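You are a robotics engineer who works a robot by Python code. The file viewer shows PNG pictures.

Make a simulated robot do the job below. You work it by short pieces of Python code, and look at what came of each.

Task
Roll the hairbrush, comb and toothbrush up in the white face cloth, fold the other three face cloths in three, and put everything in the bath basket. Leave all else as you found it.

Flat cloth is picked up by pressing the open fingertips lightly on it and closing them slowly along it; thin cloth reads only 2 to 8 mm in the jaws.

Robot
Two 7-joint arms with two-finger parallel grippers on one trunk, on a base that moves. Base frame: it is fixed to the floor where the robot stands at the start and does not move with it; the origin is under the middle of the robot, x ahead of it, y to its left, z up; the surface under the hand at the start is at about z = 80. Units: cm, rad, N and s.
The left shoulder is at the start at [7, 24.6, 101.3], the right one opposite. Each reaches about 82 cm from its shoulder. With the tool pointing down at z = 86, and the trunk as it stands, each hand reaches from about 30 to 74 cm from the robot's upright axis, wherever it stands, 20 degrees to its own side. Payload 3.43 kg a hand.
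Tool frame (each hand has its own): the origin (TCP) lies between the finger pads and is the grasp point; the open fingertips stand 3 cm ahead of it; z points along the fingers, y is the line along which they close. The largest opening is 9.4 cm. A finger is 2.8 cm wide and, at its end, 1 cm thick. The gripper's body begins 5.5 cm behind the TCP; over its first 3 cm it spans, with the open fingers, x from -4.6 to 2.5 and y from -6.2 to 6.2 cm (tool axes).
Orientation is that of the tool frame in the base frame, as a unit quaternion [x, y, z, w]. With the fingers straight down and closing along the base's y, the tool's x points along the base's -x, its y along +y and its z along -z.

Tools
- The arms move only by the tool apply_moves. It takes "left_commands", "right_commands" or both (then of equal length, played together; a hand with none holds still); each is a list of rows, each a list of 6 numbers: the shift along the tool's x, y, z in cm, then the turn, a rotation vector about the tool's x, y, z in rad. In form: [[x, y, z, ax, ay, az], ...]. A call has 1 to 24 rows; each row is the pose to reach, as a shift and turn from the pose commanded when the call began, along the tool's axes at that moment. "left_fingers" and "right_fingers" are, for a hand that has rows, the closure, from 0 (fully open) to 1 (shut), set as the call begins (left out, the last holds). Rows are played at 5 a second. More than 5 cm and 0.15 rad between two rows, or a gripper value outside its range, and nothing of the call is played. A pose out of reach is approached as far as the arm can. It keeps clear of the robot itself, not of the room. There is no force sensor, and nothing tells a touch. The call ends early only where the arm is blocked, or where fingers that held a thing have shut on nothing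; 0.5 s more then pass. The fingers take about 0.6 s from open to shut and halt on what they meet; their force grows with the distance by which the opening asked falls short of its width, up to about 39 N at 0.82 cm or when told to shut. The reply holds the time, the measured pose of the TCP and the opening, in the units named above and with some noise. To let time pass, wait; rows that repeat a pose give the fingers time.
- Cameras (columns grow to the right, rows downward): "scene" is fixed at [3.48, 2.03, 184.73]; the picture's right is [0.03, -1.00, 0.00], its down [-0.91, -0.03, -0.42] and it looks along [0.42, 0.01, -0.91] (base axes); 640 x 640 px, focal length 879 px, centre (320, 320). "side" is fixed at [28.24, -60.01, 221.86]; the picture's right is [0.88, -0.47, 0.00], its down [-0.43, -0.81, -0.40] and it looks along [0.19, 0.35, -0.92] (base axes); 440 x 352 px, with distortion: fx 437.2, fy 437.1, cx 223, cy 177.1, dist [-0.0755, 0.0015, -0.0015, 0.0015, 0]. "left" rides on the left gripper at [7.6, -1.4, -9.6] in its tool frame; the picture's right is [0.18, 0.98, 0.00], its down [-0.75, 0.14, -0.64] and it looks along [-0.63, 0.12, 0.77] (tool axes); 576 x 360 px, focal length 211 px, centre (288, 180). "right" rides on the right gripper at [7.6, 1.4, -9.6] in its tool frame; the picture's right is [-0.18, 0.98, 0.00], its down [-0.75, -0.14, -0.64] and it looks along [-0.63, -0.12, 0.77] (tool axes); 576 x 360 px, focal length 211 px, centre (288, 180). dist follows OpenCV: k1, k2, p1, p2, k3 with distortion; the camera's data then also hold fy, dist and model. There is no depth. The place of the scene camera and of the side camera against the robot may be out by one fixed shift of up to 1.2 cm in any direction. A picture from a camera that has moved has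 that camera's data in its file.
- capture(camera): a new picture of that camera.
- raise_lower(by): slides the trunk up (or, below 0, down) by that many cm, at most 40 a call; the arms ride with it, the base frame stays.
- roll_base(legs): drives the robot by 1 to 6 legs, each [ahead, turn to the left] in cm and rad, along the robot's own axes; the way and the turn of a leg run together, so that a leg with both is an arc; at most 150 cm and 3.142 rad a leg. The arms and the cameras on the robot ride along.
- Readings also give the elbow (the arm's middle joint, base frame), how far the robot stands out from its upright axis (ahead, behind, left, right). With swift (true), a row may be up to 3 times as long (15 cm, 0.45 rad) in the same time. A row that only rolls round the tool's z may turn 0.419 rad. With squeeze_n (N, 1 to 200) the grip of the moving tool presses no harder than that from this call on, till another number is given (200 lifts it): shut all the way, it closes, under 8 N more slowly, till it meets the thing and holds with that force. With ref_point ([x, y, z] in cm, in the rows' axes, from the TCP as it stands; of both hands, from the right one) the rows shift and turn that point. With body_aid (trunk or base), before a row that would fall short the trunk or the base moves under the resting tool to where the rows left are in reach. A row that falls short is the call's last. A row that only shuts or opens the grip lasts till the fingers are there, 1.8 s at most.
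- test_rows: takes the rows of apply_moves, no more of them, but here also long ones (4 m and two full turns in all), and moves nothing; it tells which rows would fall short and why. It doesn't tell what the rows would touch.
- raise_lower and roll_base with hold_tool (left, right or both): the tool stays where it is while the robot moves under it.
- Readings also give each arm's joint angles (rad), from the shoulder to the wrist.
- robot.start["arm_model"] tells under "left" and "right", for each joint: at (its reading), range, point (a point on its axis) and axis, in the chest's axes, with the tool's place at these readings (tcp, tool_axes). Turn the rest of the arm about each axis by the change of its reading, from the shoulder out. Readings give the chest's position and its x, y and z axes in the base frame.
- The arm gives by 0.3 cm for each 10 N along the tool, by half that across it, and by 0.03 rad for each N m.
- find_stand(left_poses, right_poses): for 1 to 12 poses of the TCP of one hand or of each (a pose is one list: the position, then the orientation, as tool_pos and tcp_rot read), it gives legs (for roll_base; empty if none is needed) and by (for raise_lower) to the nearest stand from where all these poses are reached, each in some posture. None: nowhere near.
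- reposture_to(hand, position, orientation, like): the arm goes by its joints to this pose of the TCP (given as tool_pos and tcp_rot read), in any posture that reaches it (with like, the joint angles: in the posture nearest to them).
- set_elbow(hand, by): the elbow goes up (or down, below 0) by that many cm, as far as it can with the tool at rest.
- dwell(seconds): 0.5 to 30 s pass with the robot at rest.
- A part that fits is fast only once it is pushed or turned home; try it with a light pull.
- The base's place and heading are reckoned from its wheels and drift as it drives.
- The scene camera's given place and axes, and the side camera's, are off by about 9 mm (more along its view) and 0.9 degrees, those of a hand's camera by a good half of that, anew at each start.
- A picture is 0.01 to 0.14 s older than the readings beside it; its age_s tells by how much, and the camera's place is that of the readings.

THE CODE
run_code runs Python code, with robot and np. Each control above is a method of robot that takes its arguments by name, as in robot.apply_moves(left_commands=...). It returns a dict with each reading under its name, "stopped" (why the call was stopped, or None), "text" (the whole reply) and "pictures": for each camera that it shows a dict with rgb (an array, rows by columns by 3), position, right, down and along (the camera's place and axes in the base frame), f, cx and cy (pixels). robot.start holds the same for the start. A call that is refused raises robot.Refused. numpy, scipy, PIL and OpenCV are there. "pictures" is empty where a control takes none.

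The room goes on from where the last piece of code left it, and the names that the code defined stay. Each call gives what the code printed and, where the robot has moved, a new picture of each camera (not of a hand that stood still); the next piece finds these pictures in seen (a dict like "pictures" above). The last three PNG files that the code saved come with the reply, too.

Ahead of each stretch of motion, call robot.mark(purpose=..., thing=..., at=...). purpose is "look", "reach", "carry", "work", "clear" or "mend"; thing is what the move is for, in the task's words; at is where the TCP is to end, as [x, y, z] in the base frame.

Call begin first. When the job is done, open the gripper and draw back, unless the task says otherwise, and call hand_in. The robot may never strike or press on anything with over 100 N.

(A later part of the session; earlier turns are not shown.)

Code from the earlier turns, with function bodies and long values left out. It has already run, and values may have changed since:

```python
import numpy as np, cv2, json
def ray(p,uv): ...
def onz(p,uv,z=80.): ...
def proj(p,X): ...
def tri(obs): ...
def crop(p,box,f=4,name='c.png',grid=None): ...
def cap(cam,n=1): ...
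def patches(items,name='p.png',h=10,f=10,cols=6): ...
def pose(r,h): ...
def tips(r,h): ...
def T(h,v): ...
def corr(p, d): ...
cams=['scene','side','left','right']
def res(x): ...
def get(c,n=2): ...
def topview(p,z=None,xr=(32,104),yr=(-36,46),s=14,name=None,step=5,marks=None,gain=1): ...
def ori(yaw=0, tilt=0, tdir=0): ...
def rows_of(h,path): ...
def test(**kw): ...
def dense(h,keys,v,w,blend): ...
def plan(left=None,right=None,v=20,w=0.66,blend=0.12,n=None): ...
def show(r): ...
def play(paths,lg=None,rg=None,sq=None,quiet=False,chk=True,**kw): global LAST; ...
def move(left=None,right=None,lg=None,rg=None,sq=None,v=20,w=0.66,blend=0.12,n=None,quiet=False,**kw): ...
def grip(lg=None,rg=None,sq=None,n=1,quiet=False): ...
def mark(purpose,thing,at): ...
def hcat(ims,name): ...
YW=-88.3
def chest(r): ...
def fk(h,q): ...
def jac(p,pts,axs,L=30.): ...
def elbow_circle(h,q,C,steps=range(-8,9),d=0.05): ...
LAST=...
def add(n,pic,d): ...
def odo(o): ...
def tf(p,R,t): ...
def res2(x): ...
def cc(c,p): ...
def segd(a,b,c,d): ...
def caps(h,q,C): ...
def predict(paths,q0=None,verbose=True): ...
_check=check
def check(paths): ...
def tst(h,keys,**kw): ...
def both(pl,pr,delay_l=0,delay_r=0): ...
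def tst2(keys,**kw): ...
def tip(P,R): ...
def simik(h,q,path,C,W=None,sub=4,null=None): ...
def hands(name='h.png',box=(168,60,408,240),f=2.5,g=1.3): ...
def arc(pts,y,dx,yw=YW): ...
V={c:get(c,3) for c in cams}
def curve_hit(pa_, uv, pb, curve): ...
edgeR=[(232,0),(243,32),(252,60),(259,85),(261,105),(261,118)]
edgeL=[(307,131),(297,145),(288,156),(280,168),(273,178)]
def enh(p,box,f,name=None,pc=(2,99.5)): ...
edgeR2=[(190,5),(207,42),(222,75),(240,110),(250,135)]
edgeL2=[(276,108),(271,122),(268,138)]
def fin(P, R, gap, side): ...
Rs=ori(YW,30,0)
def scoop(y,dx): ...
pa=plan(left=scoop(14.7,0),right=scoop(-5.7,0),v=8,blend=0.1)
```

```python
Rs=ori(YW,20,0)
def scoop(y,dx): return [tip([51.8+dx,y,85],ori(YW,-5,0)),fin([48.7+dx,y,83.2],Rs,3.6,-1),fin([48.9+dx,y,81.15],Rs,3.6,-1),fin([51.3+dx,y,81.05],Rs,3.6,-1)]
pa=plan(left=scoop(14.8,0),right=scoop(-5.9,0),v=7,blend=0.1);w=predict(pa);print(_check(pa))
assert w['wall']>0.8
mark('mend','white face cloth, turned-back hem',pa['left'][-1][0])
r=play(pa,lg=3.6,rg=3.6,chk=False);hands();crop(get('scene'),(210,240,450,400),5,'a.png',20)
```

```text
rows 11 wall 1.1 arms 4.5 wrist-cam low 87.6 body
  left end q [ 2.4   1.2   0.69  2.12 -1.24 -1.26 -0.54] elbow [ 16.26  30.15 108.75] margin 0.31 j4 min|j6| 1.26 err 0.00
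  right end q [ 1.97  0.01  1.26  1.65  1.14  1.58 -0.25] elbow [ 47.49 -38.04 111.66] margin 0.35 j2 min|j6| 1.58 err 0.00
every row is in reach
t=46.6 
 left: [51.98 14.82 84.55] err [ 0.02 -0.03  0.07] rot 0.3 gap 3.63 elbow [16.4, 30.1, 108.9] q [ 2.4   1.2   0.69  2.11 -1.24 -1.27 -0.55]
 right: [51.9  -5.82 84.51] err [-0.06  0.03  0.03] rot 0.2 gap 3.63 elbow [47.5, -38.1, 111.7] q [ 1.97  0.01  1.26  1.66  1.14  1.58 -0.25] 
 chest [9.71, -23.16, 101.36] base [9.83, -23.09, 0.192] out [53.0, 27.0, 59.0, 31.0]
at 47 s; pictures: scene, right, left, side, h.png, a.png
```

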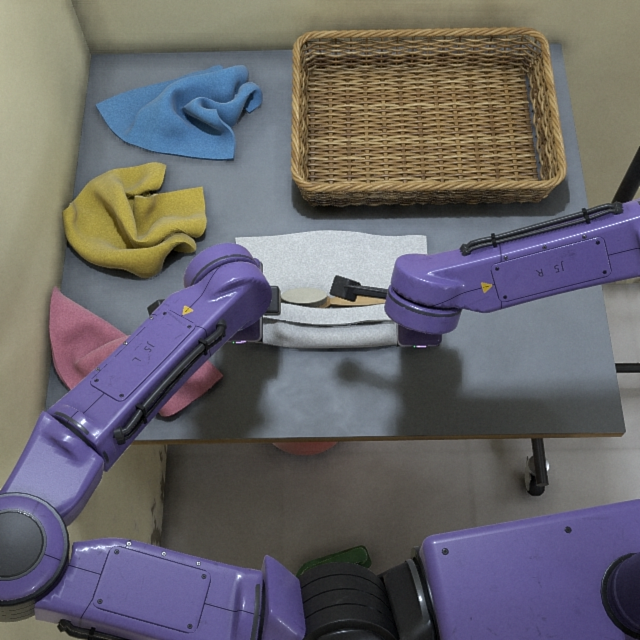

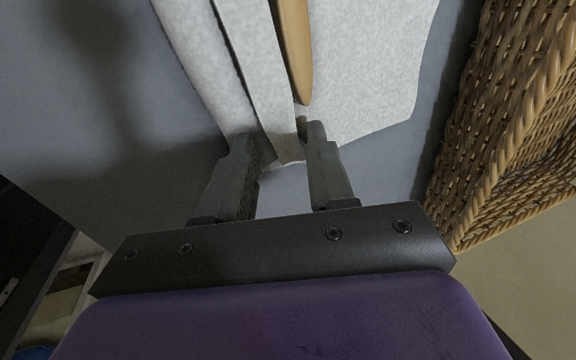

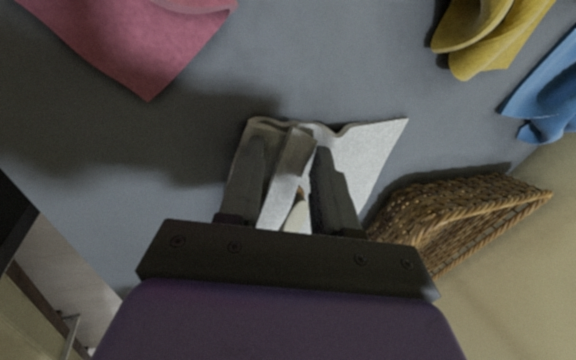

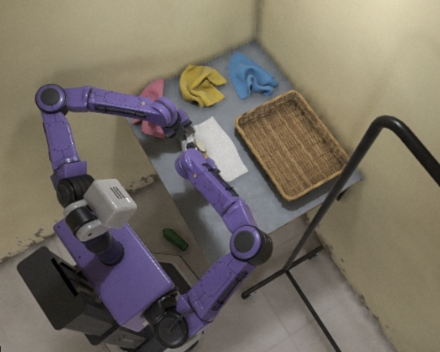

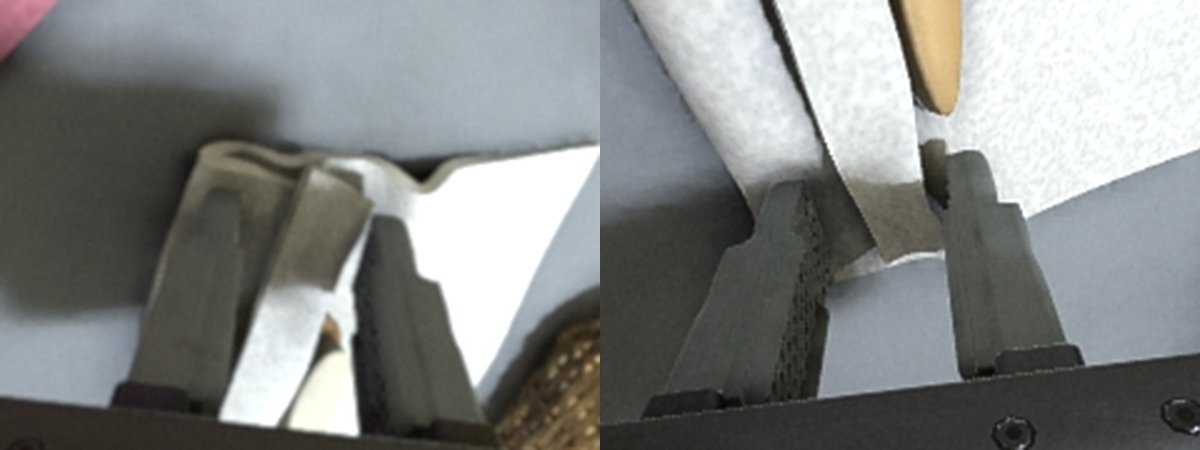

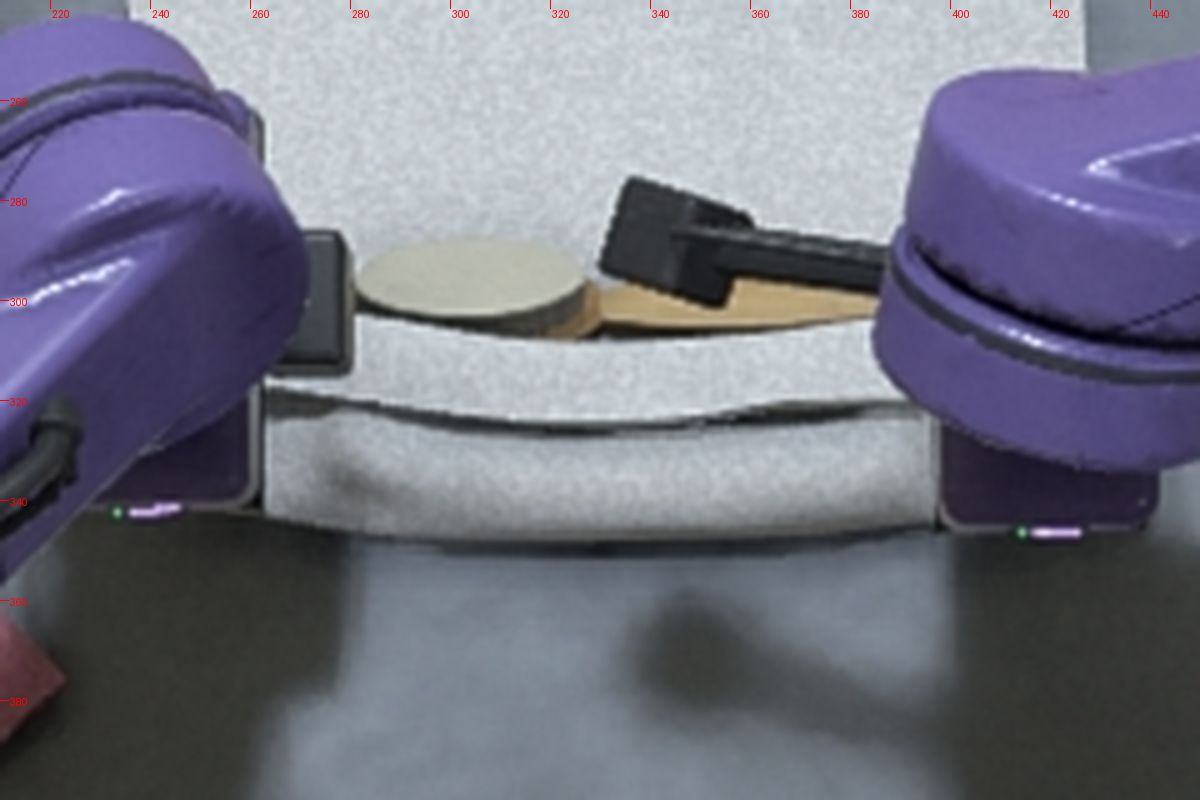

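```python
V={c:get(c,5) for c in cams}
def ony(p,uv,y): o,d=ray(p,uv);return o+d*(y-o[1])/d[1]
for n,uv in dict(crease=(250,119),flapdip=(280,130),hemcorner=(293,127),fold=(315,140),base=(408,118),ripple=(338,134),b2=(270,117)).items(): print(n,ony(V['left'],uv,17.0),onz(V['left'],uv,80.3))
for n,uv in dict(hemcorner=(282,164),fold=(306,159),flap=(262,170)).items(): print(n,ony(V['right'],uv,-7.6))
eR=[(210,0),(228,45),(245,85),(262,128),(282,164)];fR=[(268,0),(280,45),(292,85),(297,130),(306,155)]
for uv in [(355,323),(370,321.5),(384,320.5)]: print('edge',curve_hit(V['scene'],uv,V['right'],eR))
for uv in [(355,307),(370,305.5),(383,304)]: print('fold',curve_hit(V['scene'],uv,V['right'],fR))
for h in ['left','right']:
    p_,R_=pose(LAST,h);print(h,[p_+R_.apply([0,yy,3]) for yy in (-1.8,1.8)])
enh(V['left'],(230,105,360,235),8,'a.png',(5,90));enh(V['right'],(215,70,335,190),8,'b.png',(5,95))
```

```text
crease [50.43 17.   79.81] [50.31 17.24 80.3 ]
flapdip [52.18 17.   81.26] [52.59 16.48 80.3 ]
hemcorner [53.33 17.   80.78] [53.57 16.75 80.3 ]
fold [54.3  17.   82.51] [55.79 15.65 80.3 ]
base [67.75 17.   77.99] [64.63 17.99 80.3 ]
ripple [56.67 17.   81.65] [57.79 16.24 80.3 ]
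b2 [52.01 17.   79.35] [51.67 17.45 80.3 ]
hemcorner [52.92 -7.6  81.27]
fold [54.76 -7.6  81.64]
flap [51.34 -7.6  81.19]
edge (array([51.2 ,  1.44, 82.44]), np.float64(0.1))
edge (array([51.49, -0.46, 82.38]), np.float64(0.3))
edge (array([51.75, -2.25, 82.22]), np.float64(0.0))
fold (array([53.79,  1.48, 81.8 ]), np.float64(0.1))
fold (array([54.13, -0.46, 81.64]), np.float64(0.3))
fold (array([54.45, -2.14, 81.52]), np.float64(0.1))
left [array([51.3 , 14.77, 81.12]), array([54.69, 14.87, 82.34])]
right [array([51.23, -5.87, 81.08]), array([54.61, -5.77, 82.3 ])]
at 47 s; pictures: a.png, b.png
```

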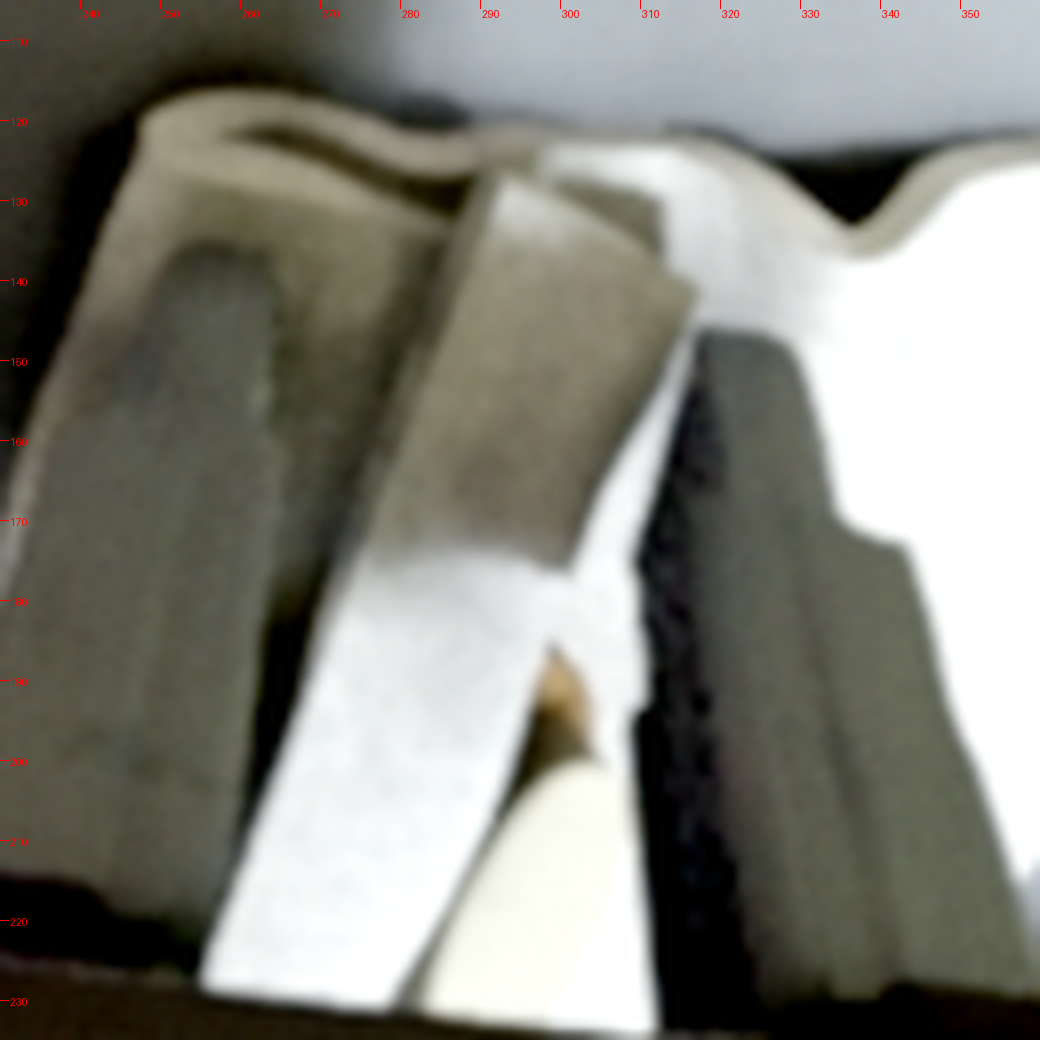

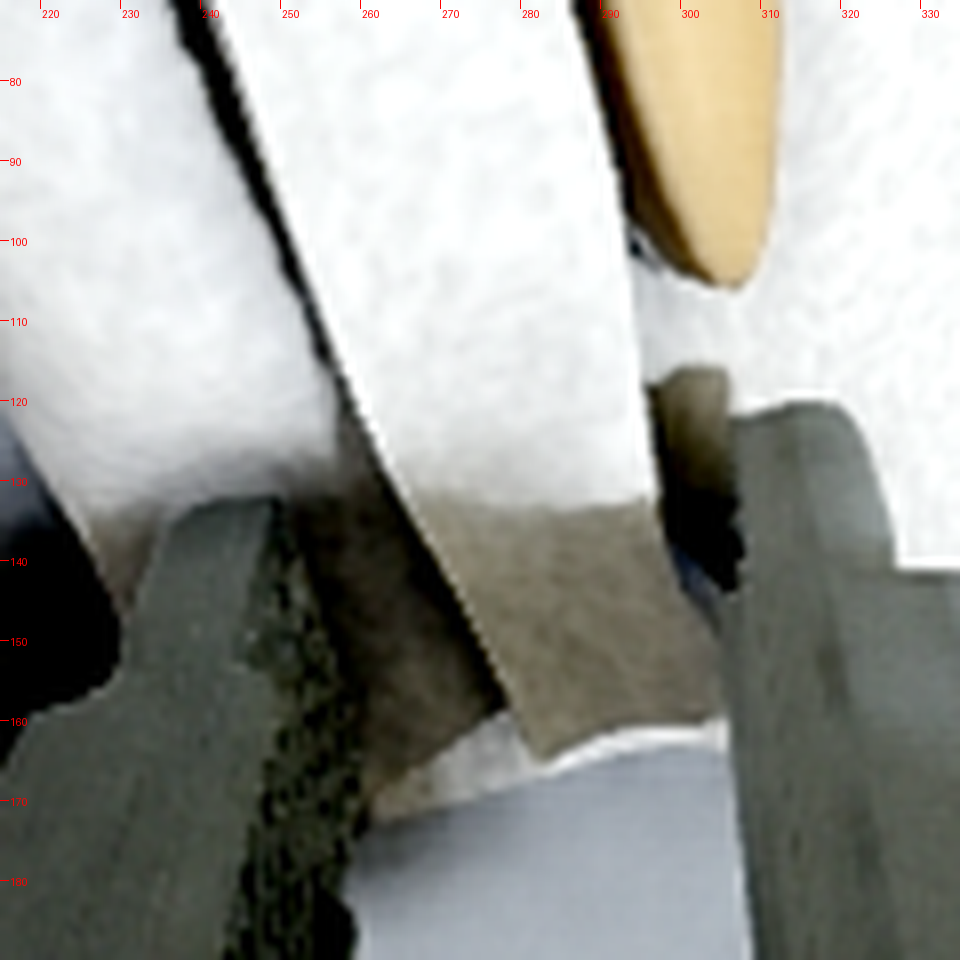

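```python
def sw(y,dx): return [fin([51.4+dx,y,81.5],Rs,3.6,-1),fin([53.3+dx,y,81.55],Rs,3.6,-1),fin([54.2+dx,y,81.85],Rs,3.6,-1)]
pa=plan(left=sw(14.8,0.2),right=sw(-5.95,0),v=3,blend=0.05)
mark('mend','white face cloth, turned-back hem',pa['left'][-1][0])
r=play(pa,chk=False);hands();crop(get('scene'),(210,220,450,380),5,'a.png',20)
```

```text
t=48.7 
 left: [55.06 14.85 85.32] err [-0.   -0.    0.04] rot 0.3 gap 3.63 elbow [19.0, 29.2, 110.1] q [ 2.32  1.1   0.76  2.   -1.19 -1.24 -0.59]
 right: [54.9  -5.91 85.3 ] err [ 0.04 -0.01  0.02] rot 0.2 gap 3.63 elbow [47.6, -38.4, 111.7] q [ 1.96  0.02  1.25  1.58  1.16  1.57 -0.33] 
 chest [9.73, -23.13, 101.44] base [9.84, -23.09, 0.192] out [56.0, 27.0, 57.0, 31.0]
at 49 s; pictures: scene, right, left, side, h.png, a.png
```

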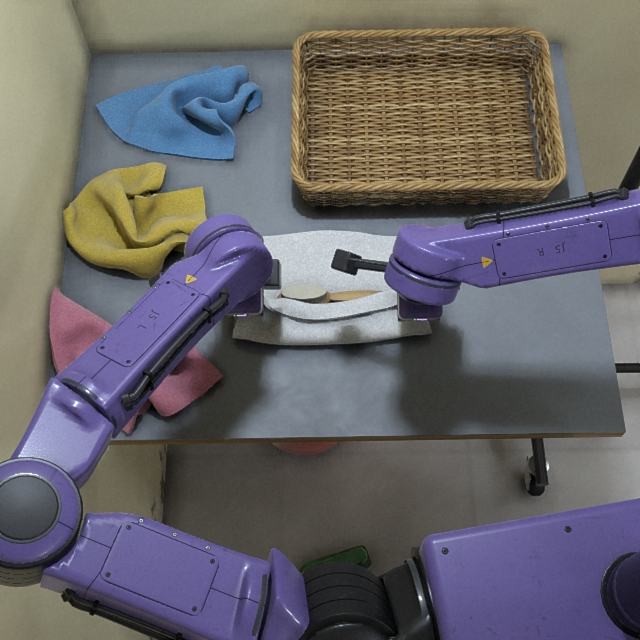

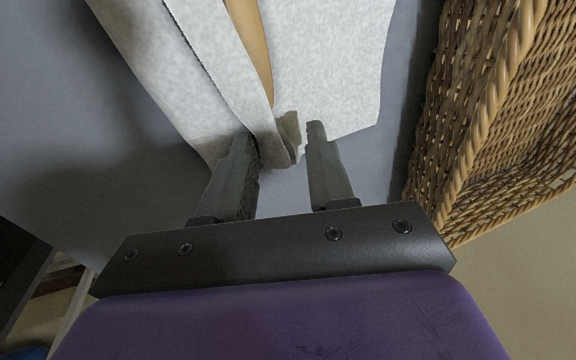

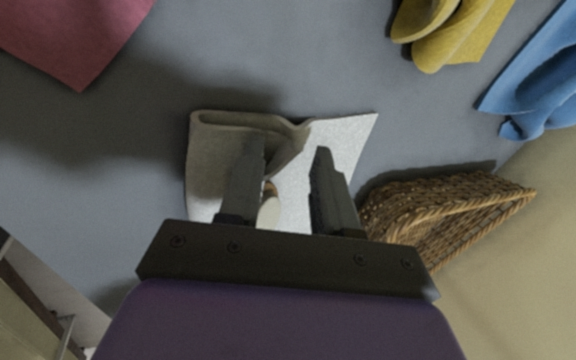

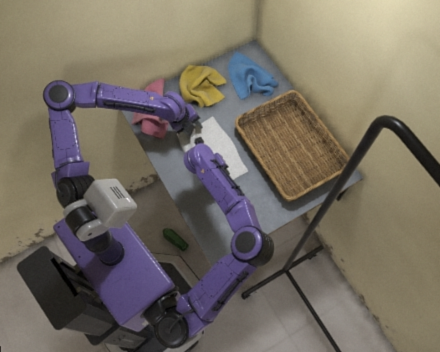

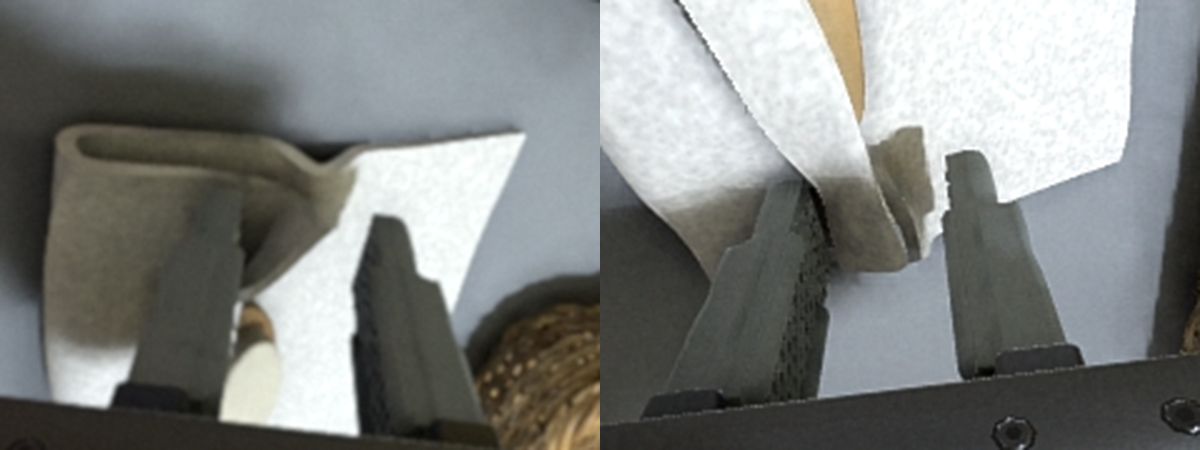

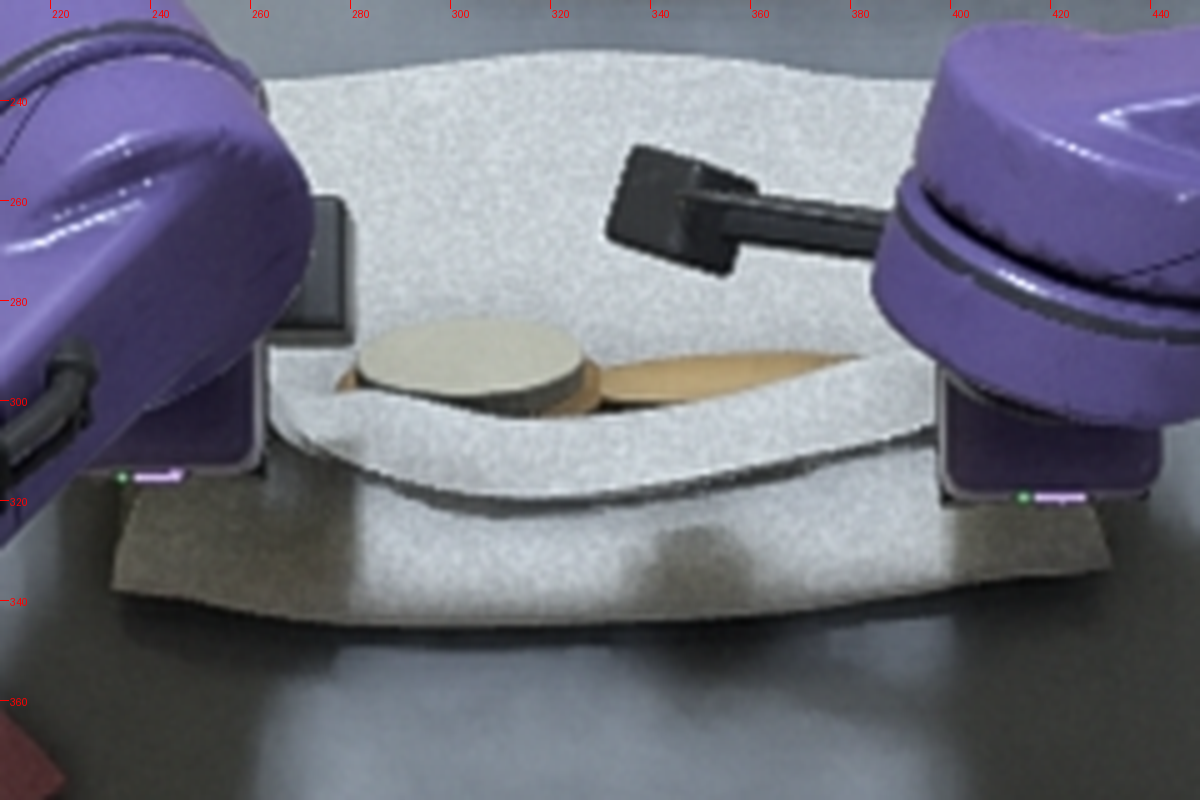

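```python
V={c:get(c,5) for c in cams}
enh(V['left'],(180,100,345,235),7,'a.png',(5,85));enh(V['right'],(195,50,335,190),7,'b.png',(5,95))
for n,uv in dict(crease=(191,115),corner=(302,150),c2=(308,132),ripple=(297,124),base=(378,113)).items(): print(n,ony(V['left'],uv,16.8),onz(V['left'],uv,80.4))
for n,uv in dict(hemcorner=(266,168),fold=(291,167),crease=(213,172)).items(): print(n,ony(V['right'],uv,-7.8))
for h in ['left','right']:
    p_,R_=pose(LAST,h);print(h,[p_+R_.apply([0,yy,3]) for yy in (-1.8,1.8)],proj(V[h],[p_+R_.apply([xx,-1.8,3]) for xx in (1.4,-1.4)]))
```

```text
crease [49.79 16.8  79.9 ] [49.8  17.04 80.4 ]
corner [56.12 16.8  84.11] [58.36 14.27 80.4 ]
c2 [57.57 16.8  81.8 ] [58.42 16.02 80.4 ]
ripple [57.15 16.8  80.61] [57.26 16.69 80.4 ]
base [67.84 16.8  77.44] [64.69 18.01 80.4 ]
hemcorner [54.71 -7.8  81.66]
fold [56.45 -7.8  82.56]
crease [50.71 -7.8  79.85]
left [array([54.38, 14.8 , 81.89]), array([57.77, 14.9 , 83.11])] [[264.69 139.38]
 [260.77 171.06]]
right [array([54.24, -5.95, 81.87]), array([57.62, -5.86, 83.1 ])] [[248.88 132.99]
 [259.86 166.61]]
at 49 s; pictures: a.png, b.png
```

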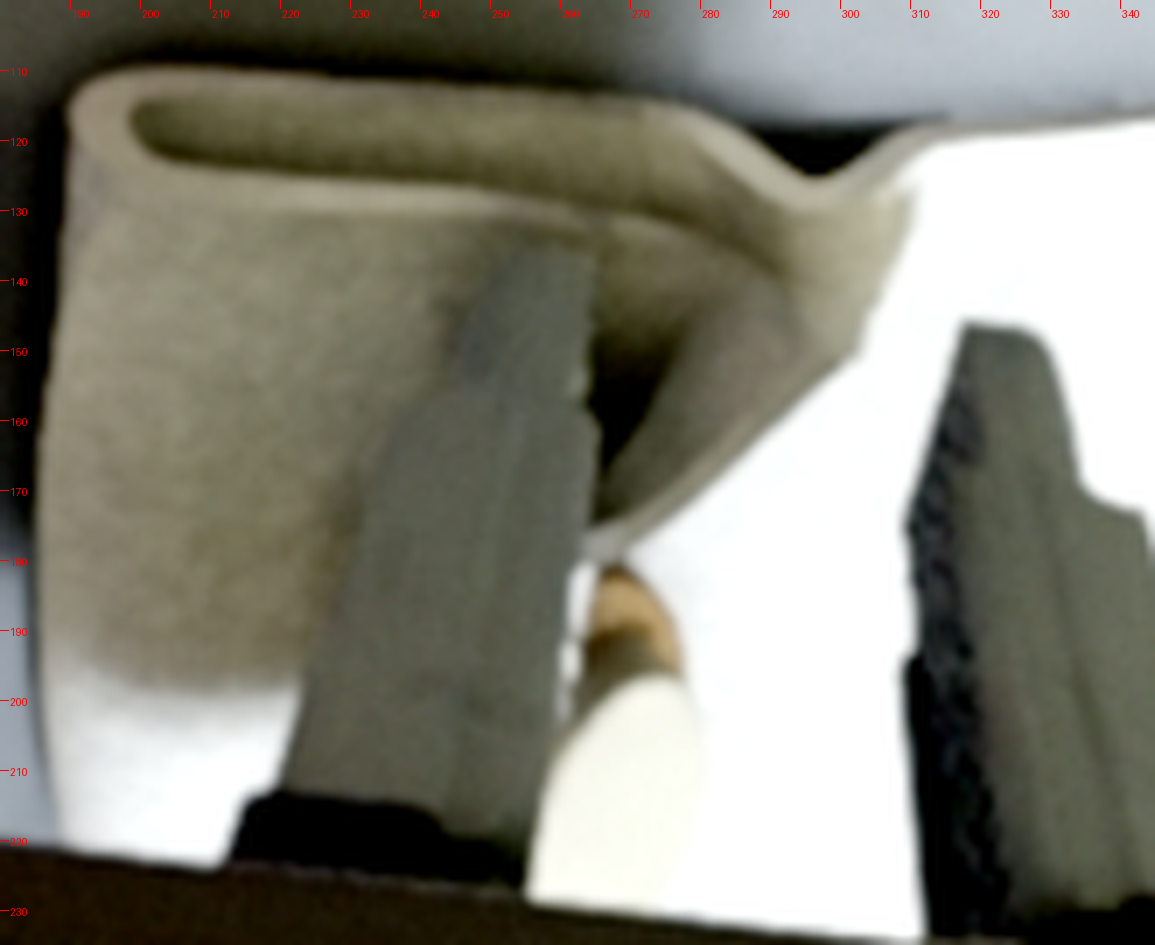

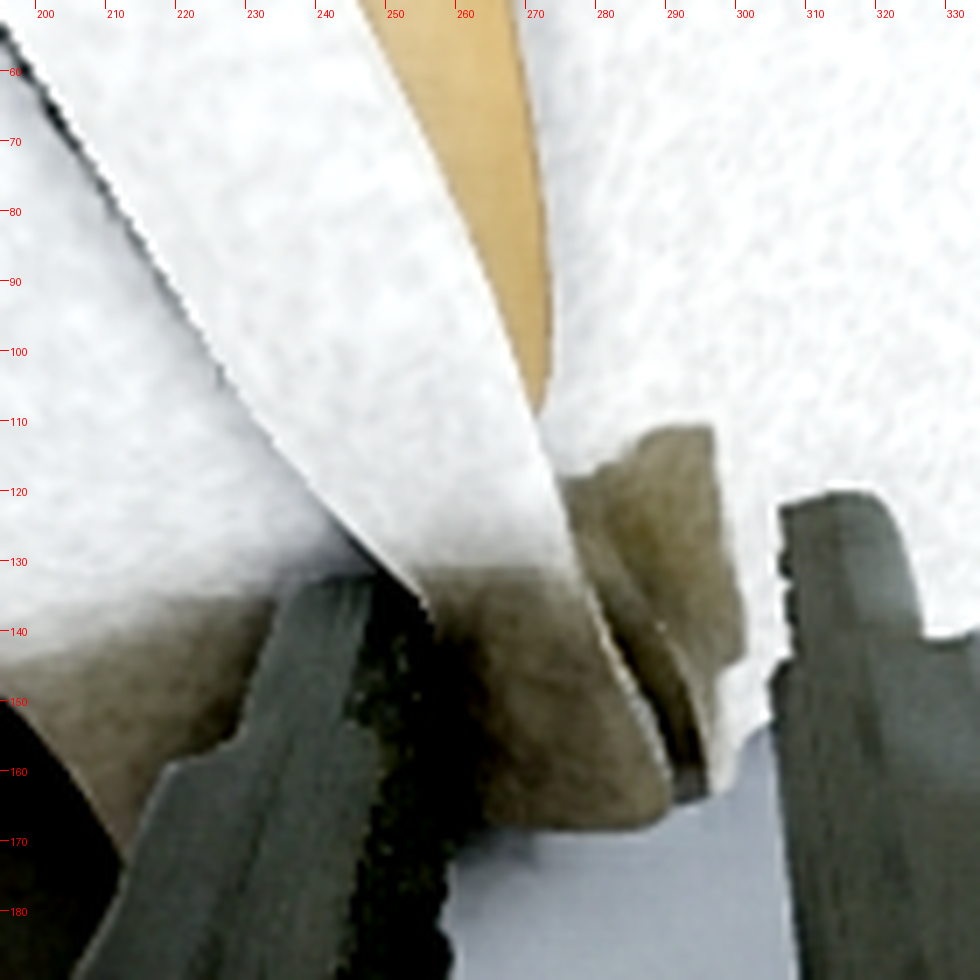

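```python
R0_=ori(YW,0,0)
pa=plan(left=[fin([54.4,14.8,81.85],R0_,3.6,-1)],right=[fin([55.4,-5.95,82.0],ori(YW,12,0),3.6,-1),fin([56.4,-5.95,82.1],ori(YW,5,0),3.6,-1)],v=3,w=0.4,blend=0.05)
r=play(pa,chk=False);hands();crop(get('scene'),(210,220,450,380),5,'a.png',20)
```

```text
t=50.2 
 left: [56.22 14.82 84.82] err [ 0.02 -0.03 -0.03] rot 0.1 gap 3.63 elbow [25.5, 25.4, 112.7] q [ 2.23  0.83  0.77  1.68 -0.72 -1.5  -0.69]
 right: [57.92 -5.91 85.21] err [-0.01 -0.01 -0.04] rot 0.2 gap 3.63 elbow [48.4, -38.2, 109.2] q [ 1.87  0.02  1.28  1.31  1.35  1.65 -0.66] 
 chest [9.76, -23.15, 101.44] base [9.84, -23.09, 0.192] out [59.0, 27.0, 53.0, 31.0]
at 50 s; pictures: scene, right, left, side, h.png, a.png
```

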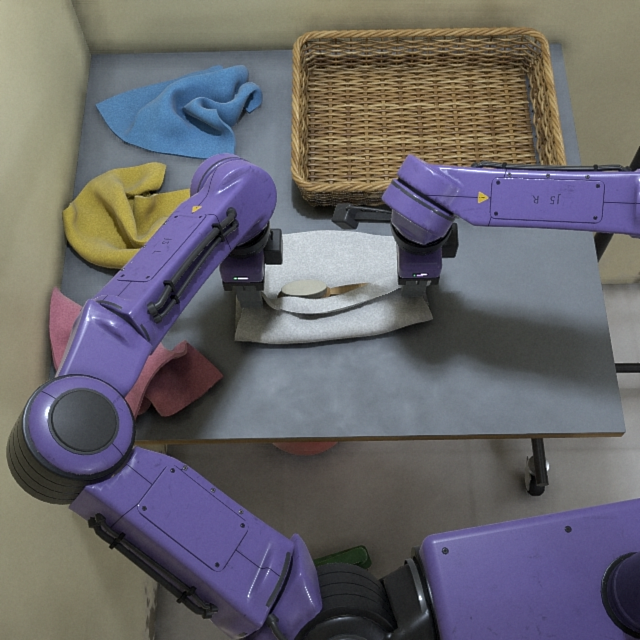

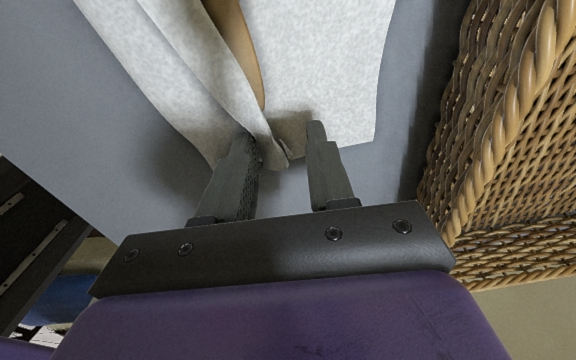

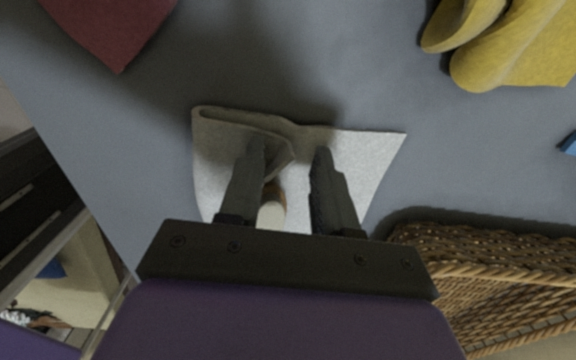

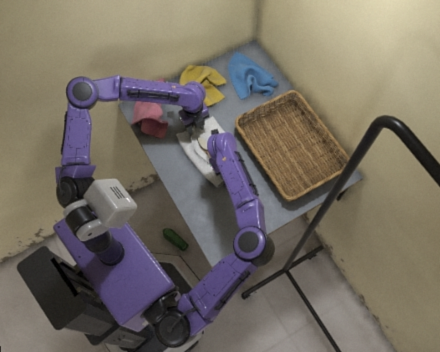

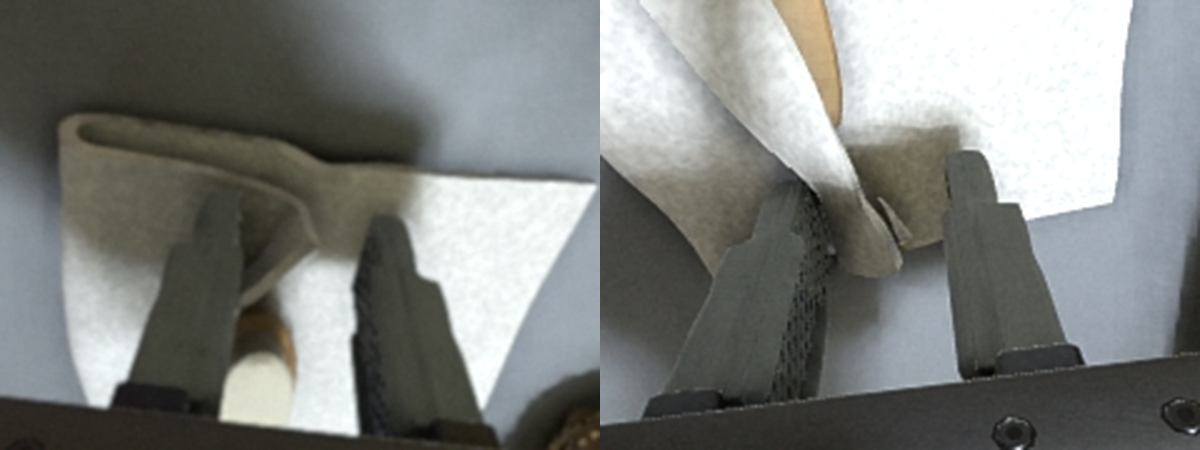

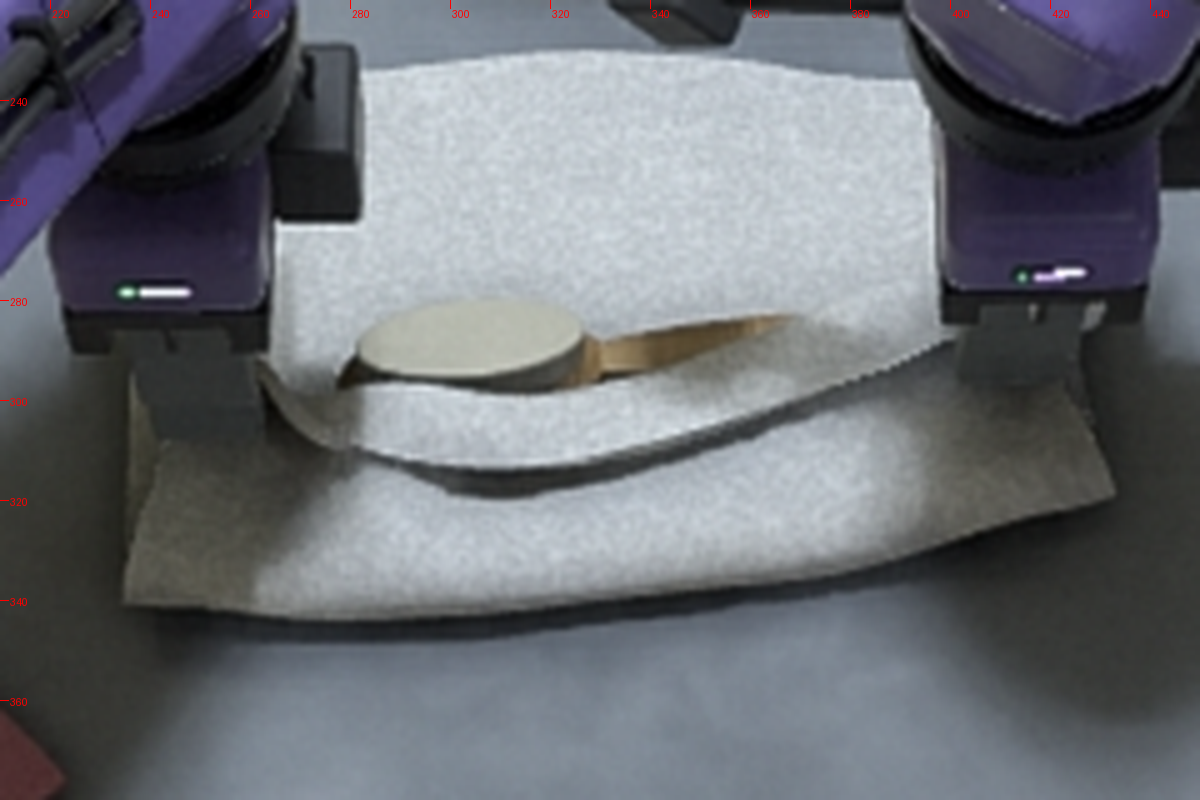

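```python
V={c:get(c,6) for c in cams}
enh(V['right'],(195,50,335,190),7,'b.png',(3,90))
eR=[(184,60),(210,90),(230,111),(243,125),(252,135),(258,145),(262,165)]
for uv in [(380,296.3),(390,292),(396,289.5),(400,287.8)]: print('edge',curve_hit(V['scene'],uv,V['right'],eR))
fR=[(236,60),(250,85),(262,112),(272,135),(289,165)]
for uv in [(360,285),(375,282),(388,278),(394,276)]: print('fold',curve_hit(V['scene'],uv,V['right'],fR))
for h in ['left','right']:
    p_,R_=pose(LAST,h);print(h,[p_+R_.apply([0,yy,3]) for yy in (-1.8,1.8)])
p_,R_=pose(LAST,'right')
print([ (dz,proj(V['right'],[p_+R_.apply([xx,-1.8,3-dz]) for xx in (1.4,-1.4)]).ravel()) for dz in (0,1,2)])
enh(V['scene'],(340,250,445,345),10,'a.png',(3,99.9))
```

```text
edge (array([55.11, -1.71, 82.4 ]), np.float64(0.1))
edge (array([55.77, -3.  , 82.38]), np.float64(0.2))
edge (array([56.16, -3.78, 82.38]), np.float64(0.1))
edge (array([56.41, -4.29, 82.4 ]), np.float64(0.1))
fold (array([56.8 ,  0.88, 82.2 ]), np.float64(27.7))
fold (array([57.1 , -1.05, 82.56]), np.float64(0.2))
fold (array([57.53, -2.72, 82.92]), np.float64(0.2))
fold (array([57.71, -3.48, 83.16]), np.float64(0.2))
left [array([54.43, 14.76, 81.82]), array([58.02, 14.87, 81.82])]
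right [array([56.39, -5.95, 82.06]), array([59.98, -5.86, 82.38])]
[(0, array([249.15, 132.69, 260.1 , 166.25])), (1, array([246.86, 140.2 , 258.64, 174.59])), (2, array([244.3 , 148.63, 257.03, 183.82]))]
at 50 s; pictures: b.png, a.png
```

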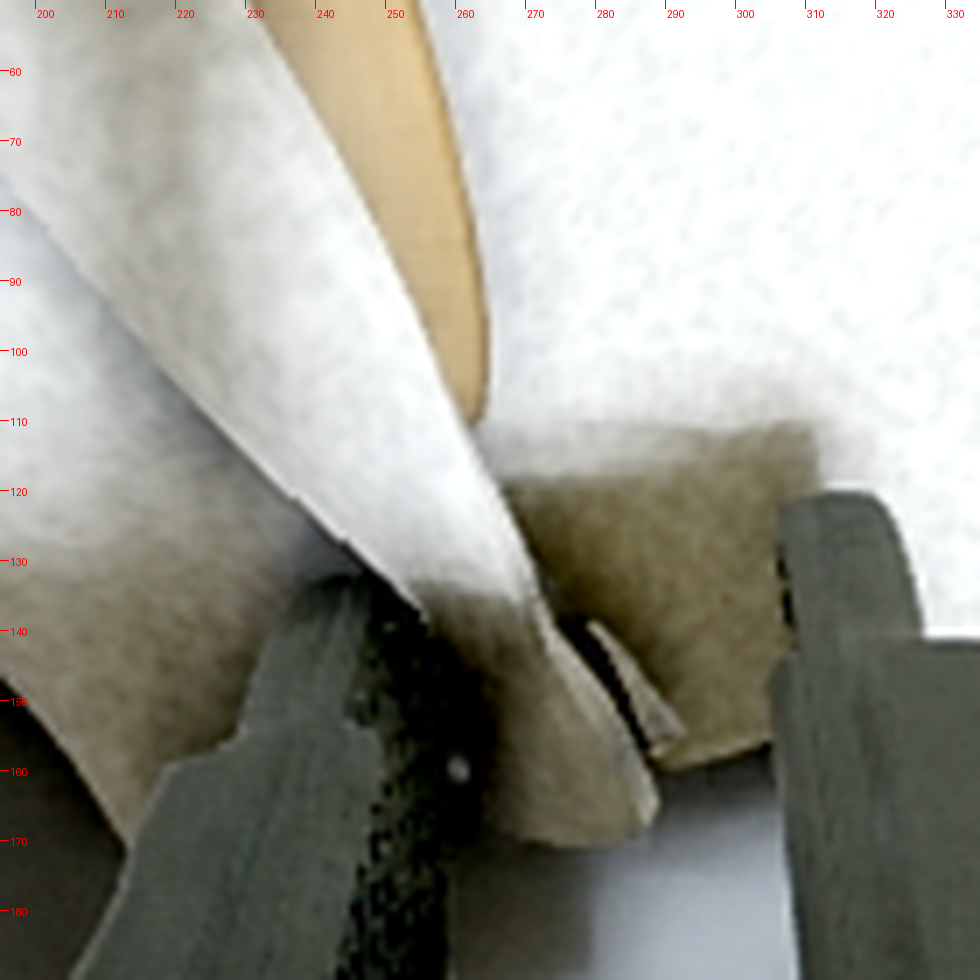

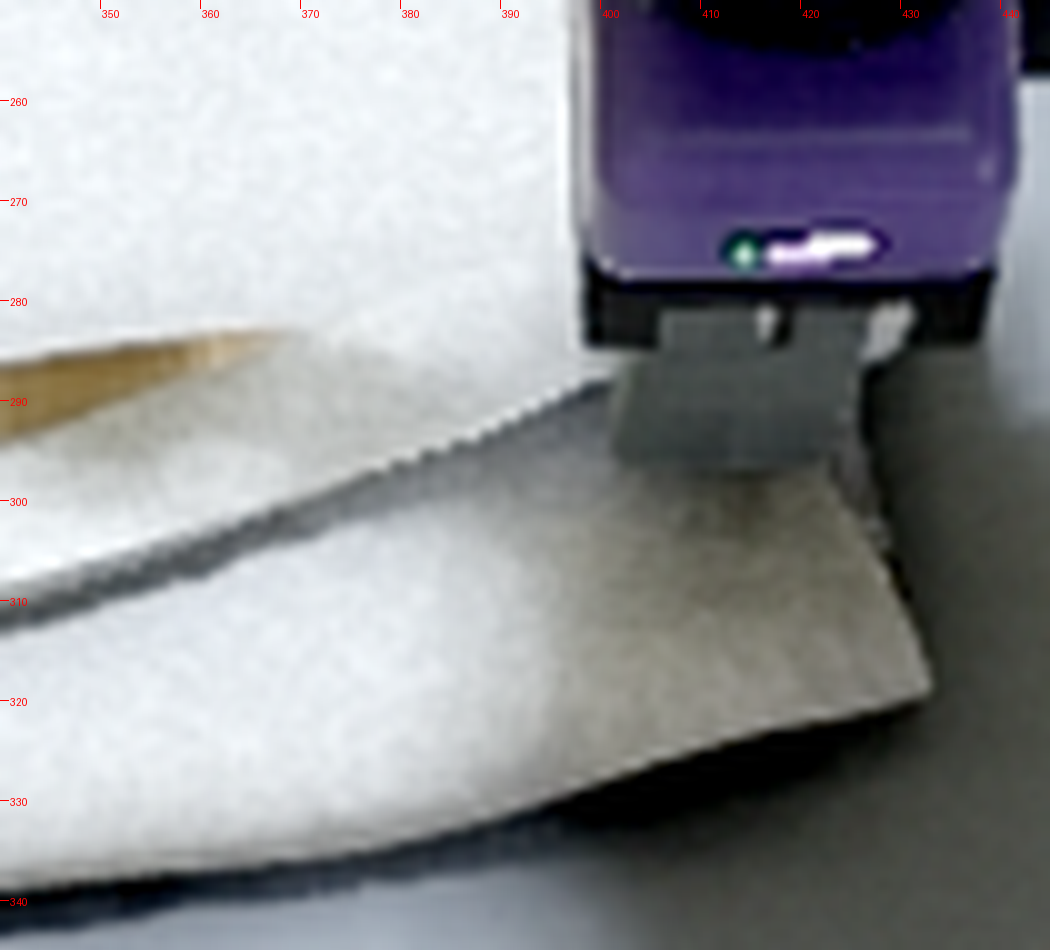

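```python
pa=plan(left=[tip([54.8,14.8,81.85],R0_)],right=[tip([56.7,-5.95,82.1],ori(YW,5,0))],n=4,blend=0.03,v=2)
mark('mend','white face cloth, near edge',[55.8,14.8,87.2])
r=play(pa,lg=0,rg=0,sq=15,chk=False);hands('h0.png')
if min(r['left_finger_gap'],r['right_finger_gap'])>0.12:
    r=move(left=[tip([54.8,15.0,84.2],R0_),tip([56.2,15.2,84.5],ori(YW,-15,0))],right=[tip([56.4,-6.0,84.0],R0_),tip([56.8,-6.1,84.3],ori(YW,-15,0))],v=4,w=0.4)
    hands();crop(get('scene'),(210,220,450,380),5,'a.png',20)
```

```text
t=52.1 
 left: [54.79 14.81 84.86] err [-0.01  0.01  0.01] rot 0.4 gap 0.33 elbow [24.4, 26.0, 112.8] q [ 2.26  0.86  0.75  1.74 -0.73 -1.51 -0.67]
 right: [56.44 -5.98 85.11] err [ 0.   -0.03  0.02] rot 0.3 gap 0.59 elbow [48.4, -38.5, 109.4] q [ 1.88  0.03  1.29  1.38  1.35  1.64 -0.61] 
 chest [9.72, -23.14, 101.44] base [9.84, -23.09, 0.192] out [58.0, 27.0, 53.0, 31.0] 
t=54.3 
 left: [57.03 15.21 87.39] err [ 0.05  0.01 -0.01] rot 0.3 gap 0.33 elbow [29.9, 21.6, 113.6] q [ 2.17  0.62  0.76  1.38 -0.34 -1.87 -0.68]
 right: [57.54 -6.1  87.24] err [-0.04  0.    0.04] rot 0.1 gap 0.52 elbow [48.2, -36.4, 107.8] q [ 1.82 -0.04  1.31  1.03  1.55  1.91 -1.01] 
 chest [9.73, -23.12, 101.38] base [9.83, -23.09, 0.192] out [65.0, 27.0, 48.0, 31.0]
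at 54 s; pictures: scene, right, left, side, h0.png, h.png, a.png
```

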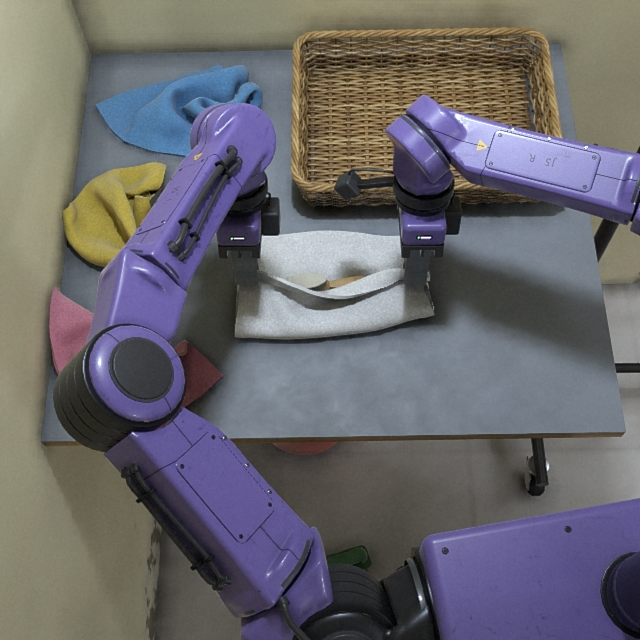

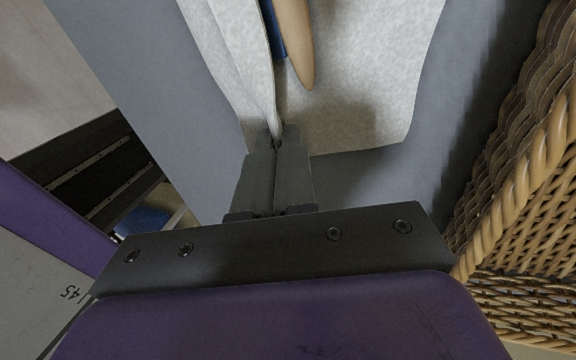

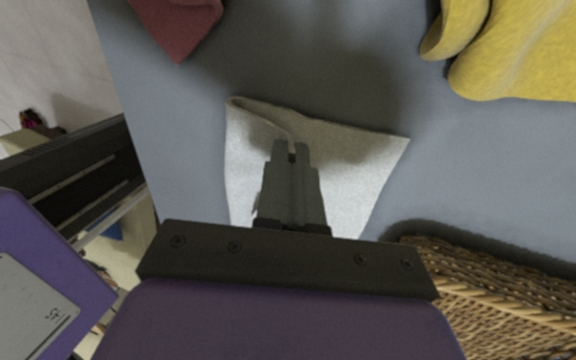

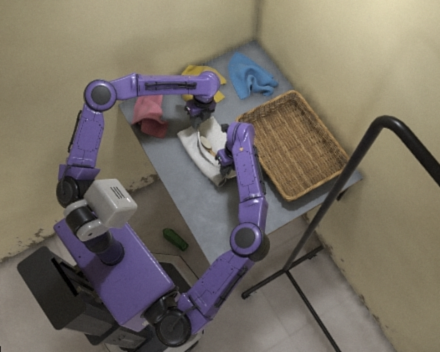

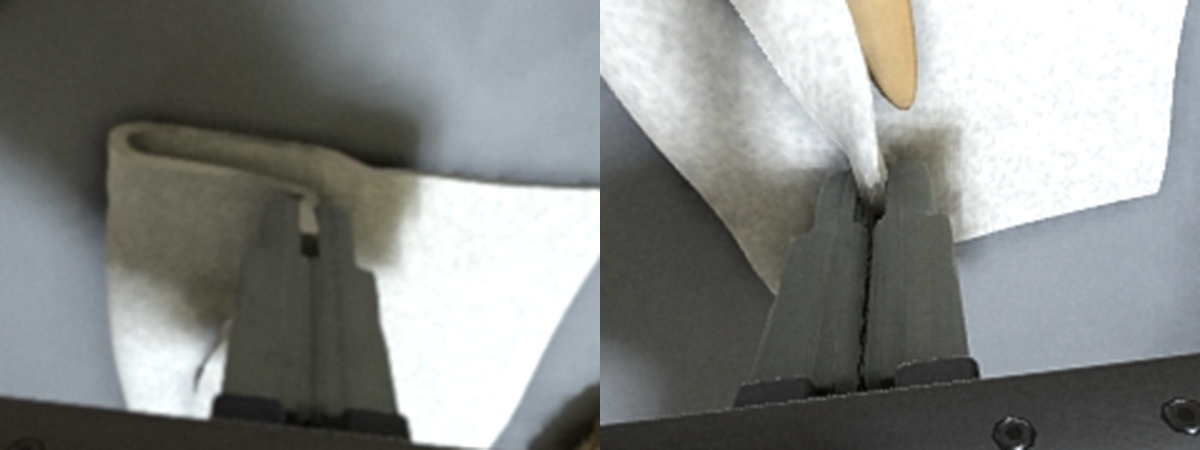

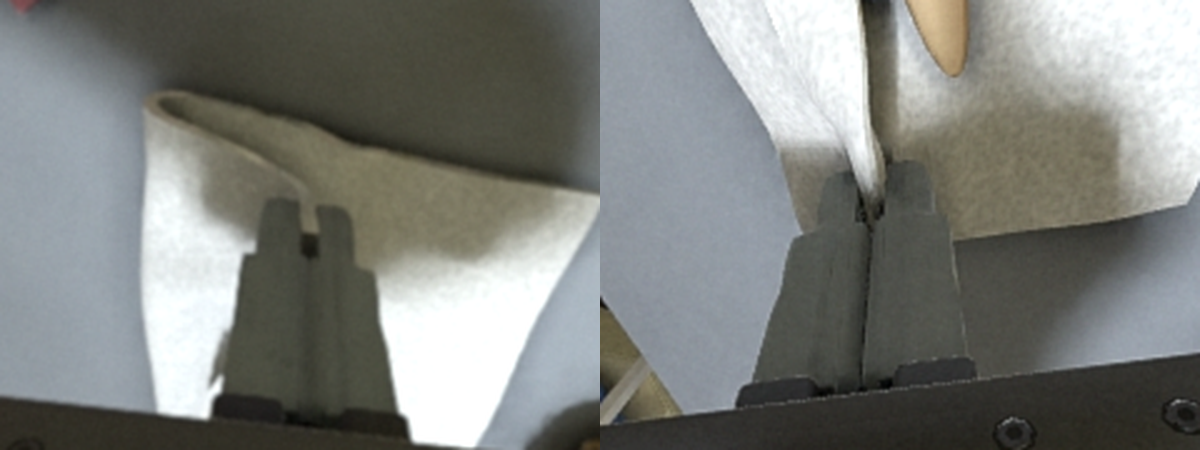

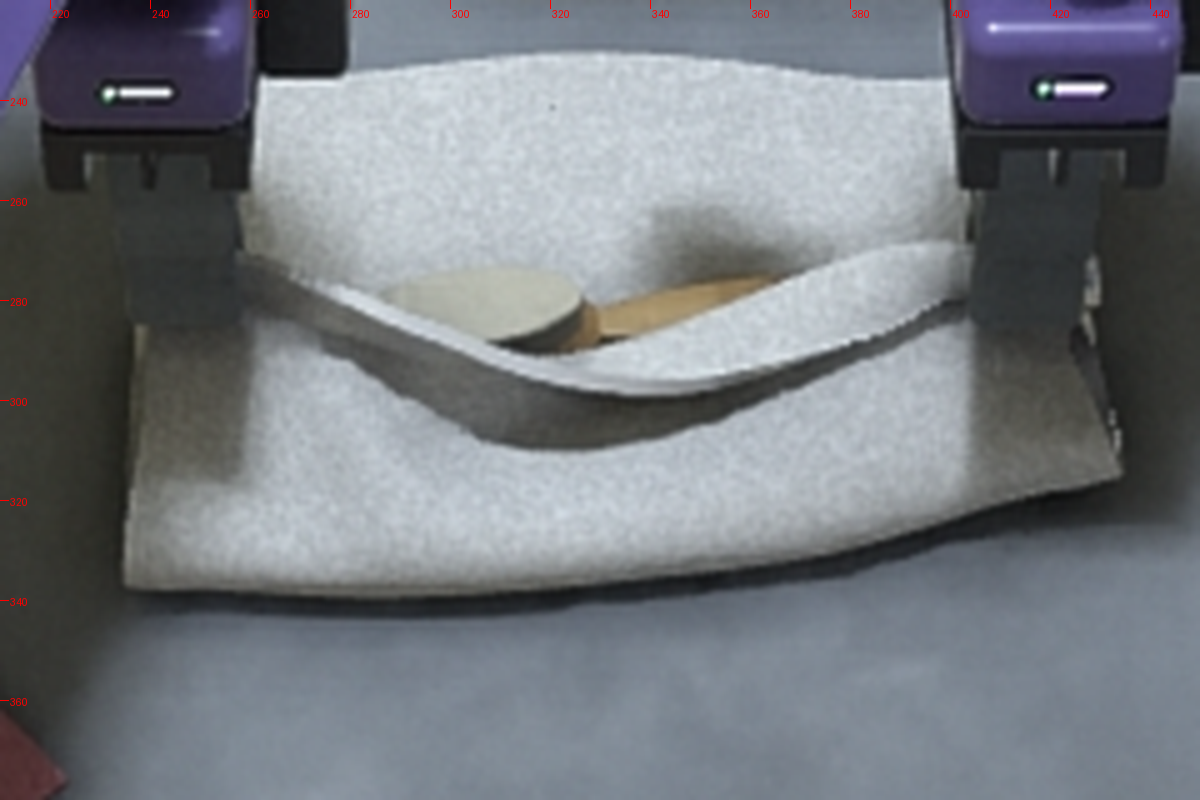

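```python
mark('mend','white face cloth, gather the things',[55.5,15.5,91.5])
r=move(left=[tip([54.5,15.6,88.7],ori(YW,-15,0))],right=[tip([54.8,-6.5,87.4],ori(YW,-15,0))],v=4,w=0.4)
V={c:get(c,3) for c in cams}
crop(V['scene'],(210,220,450,380),5,'a.png',20);crop(V['right'],(150,0,450,200),4,'b.png',20);crop(V['left'],(180,50,430,240),4,'c.png',20)
```

```text
t=56.4 
 left: [55.31 15.56 91.59] err [ 0.03 -0.04 -0.01] rot 0.4 gap 0.33 elbow [27.8, 22.0, 115.6] q [ 2.29  0.66  0.73  1.44 -0.25 -1.96 -0.64]
 right: [55.57 -6.47 90.3 ] err [-0.01  0.03  0.  ] rot 0.1 gap 0.52 elbow [48.1, -37.7, 109.6] q [ 1.88  0.    1.35  1.13  1.57  1.94 -0.96] 
 chest [9.74, -23.14, 101.38] base [9.84, -23.09, 0.192] out [63.0, 27.0, 49.0, 31.0]
at 57 s; pictures: scene, right, left, side, a.png, b.png, c.png
```

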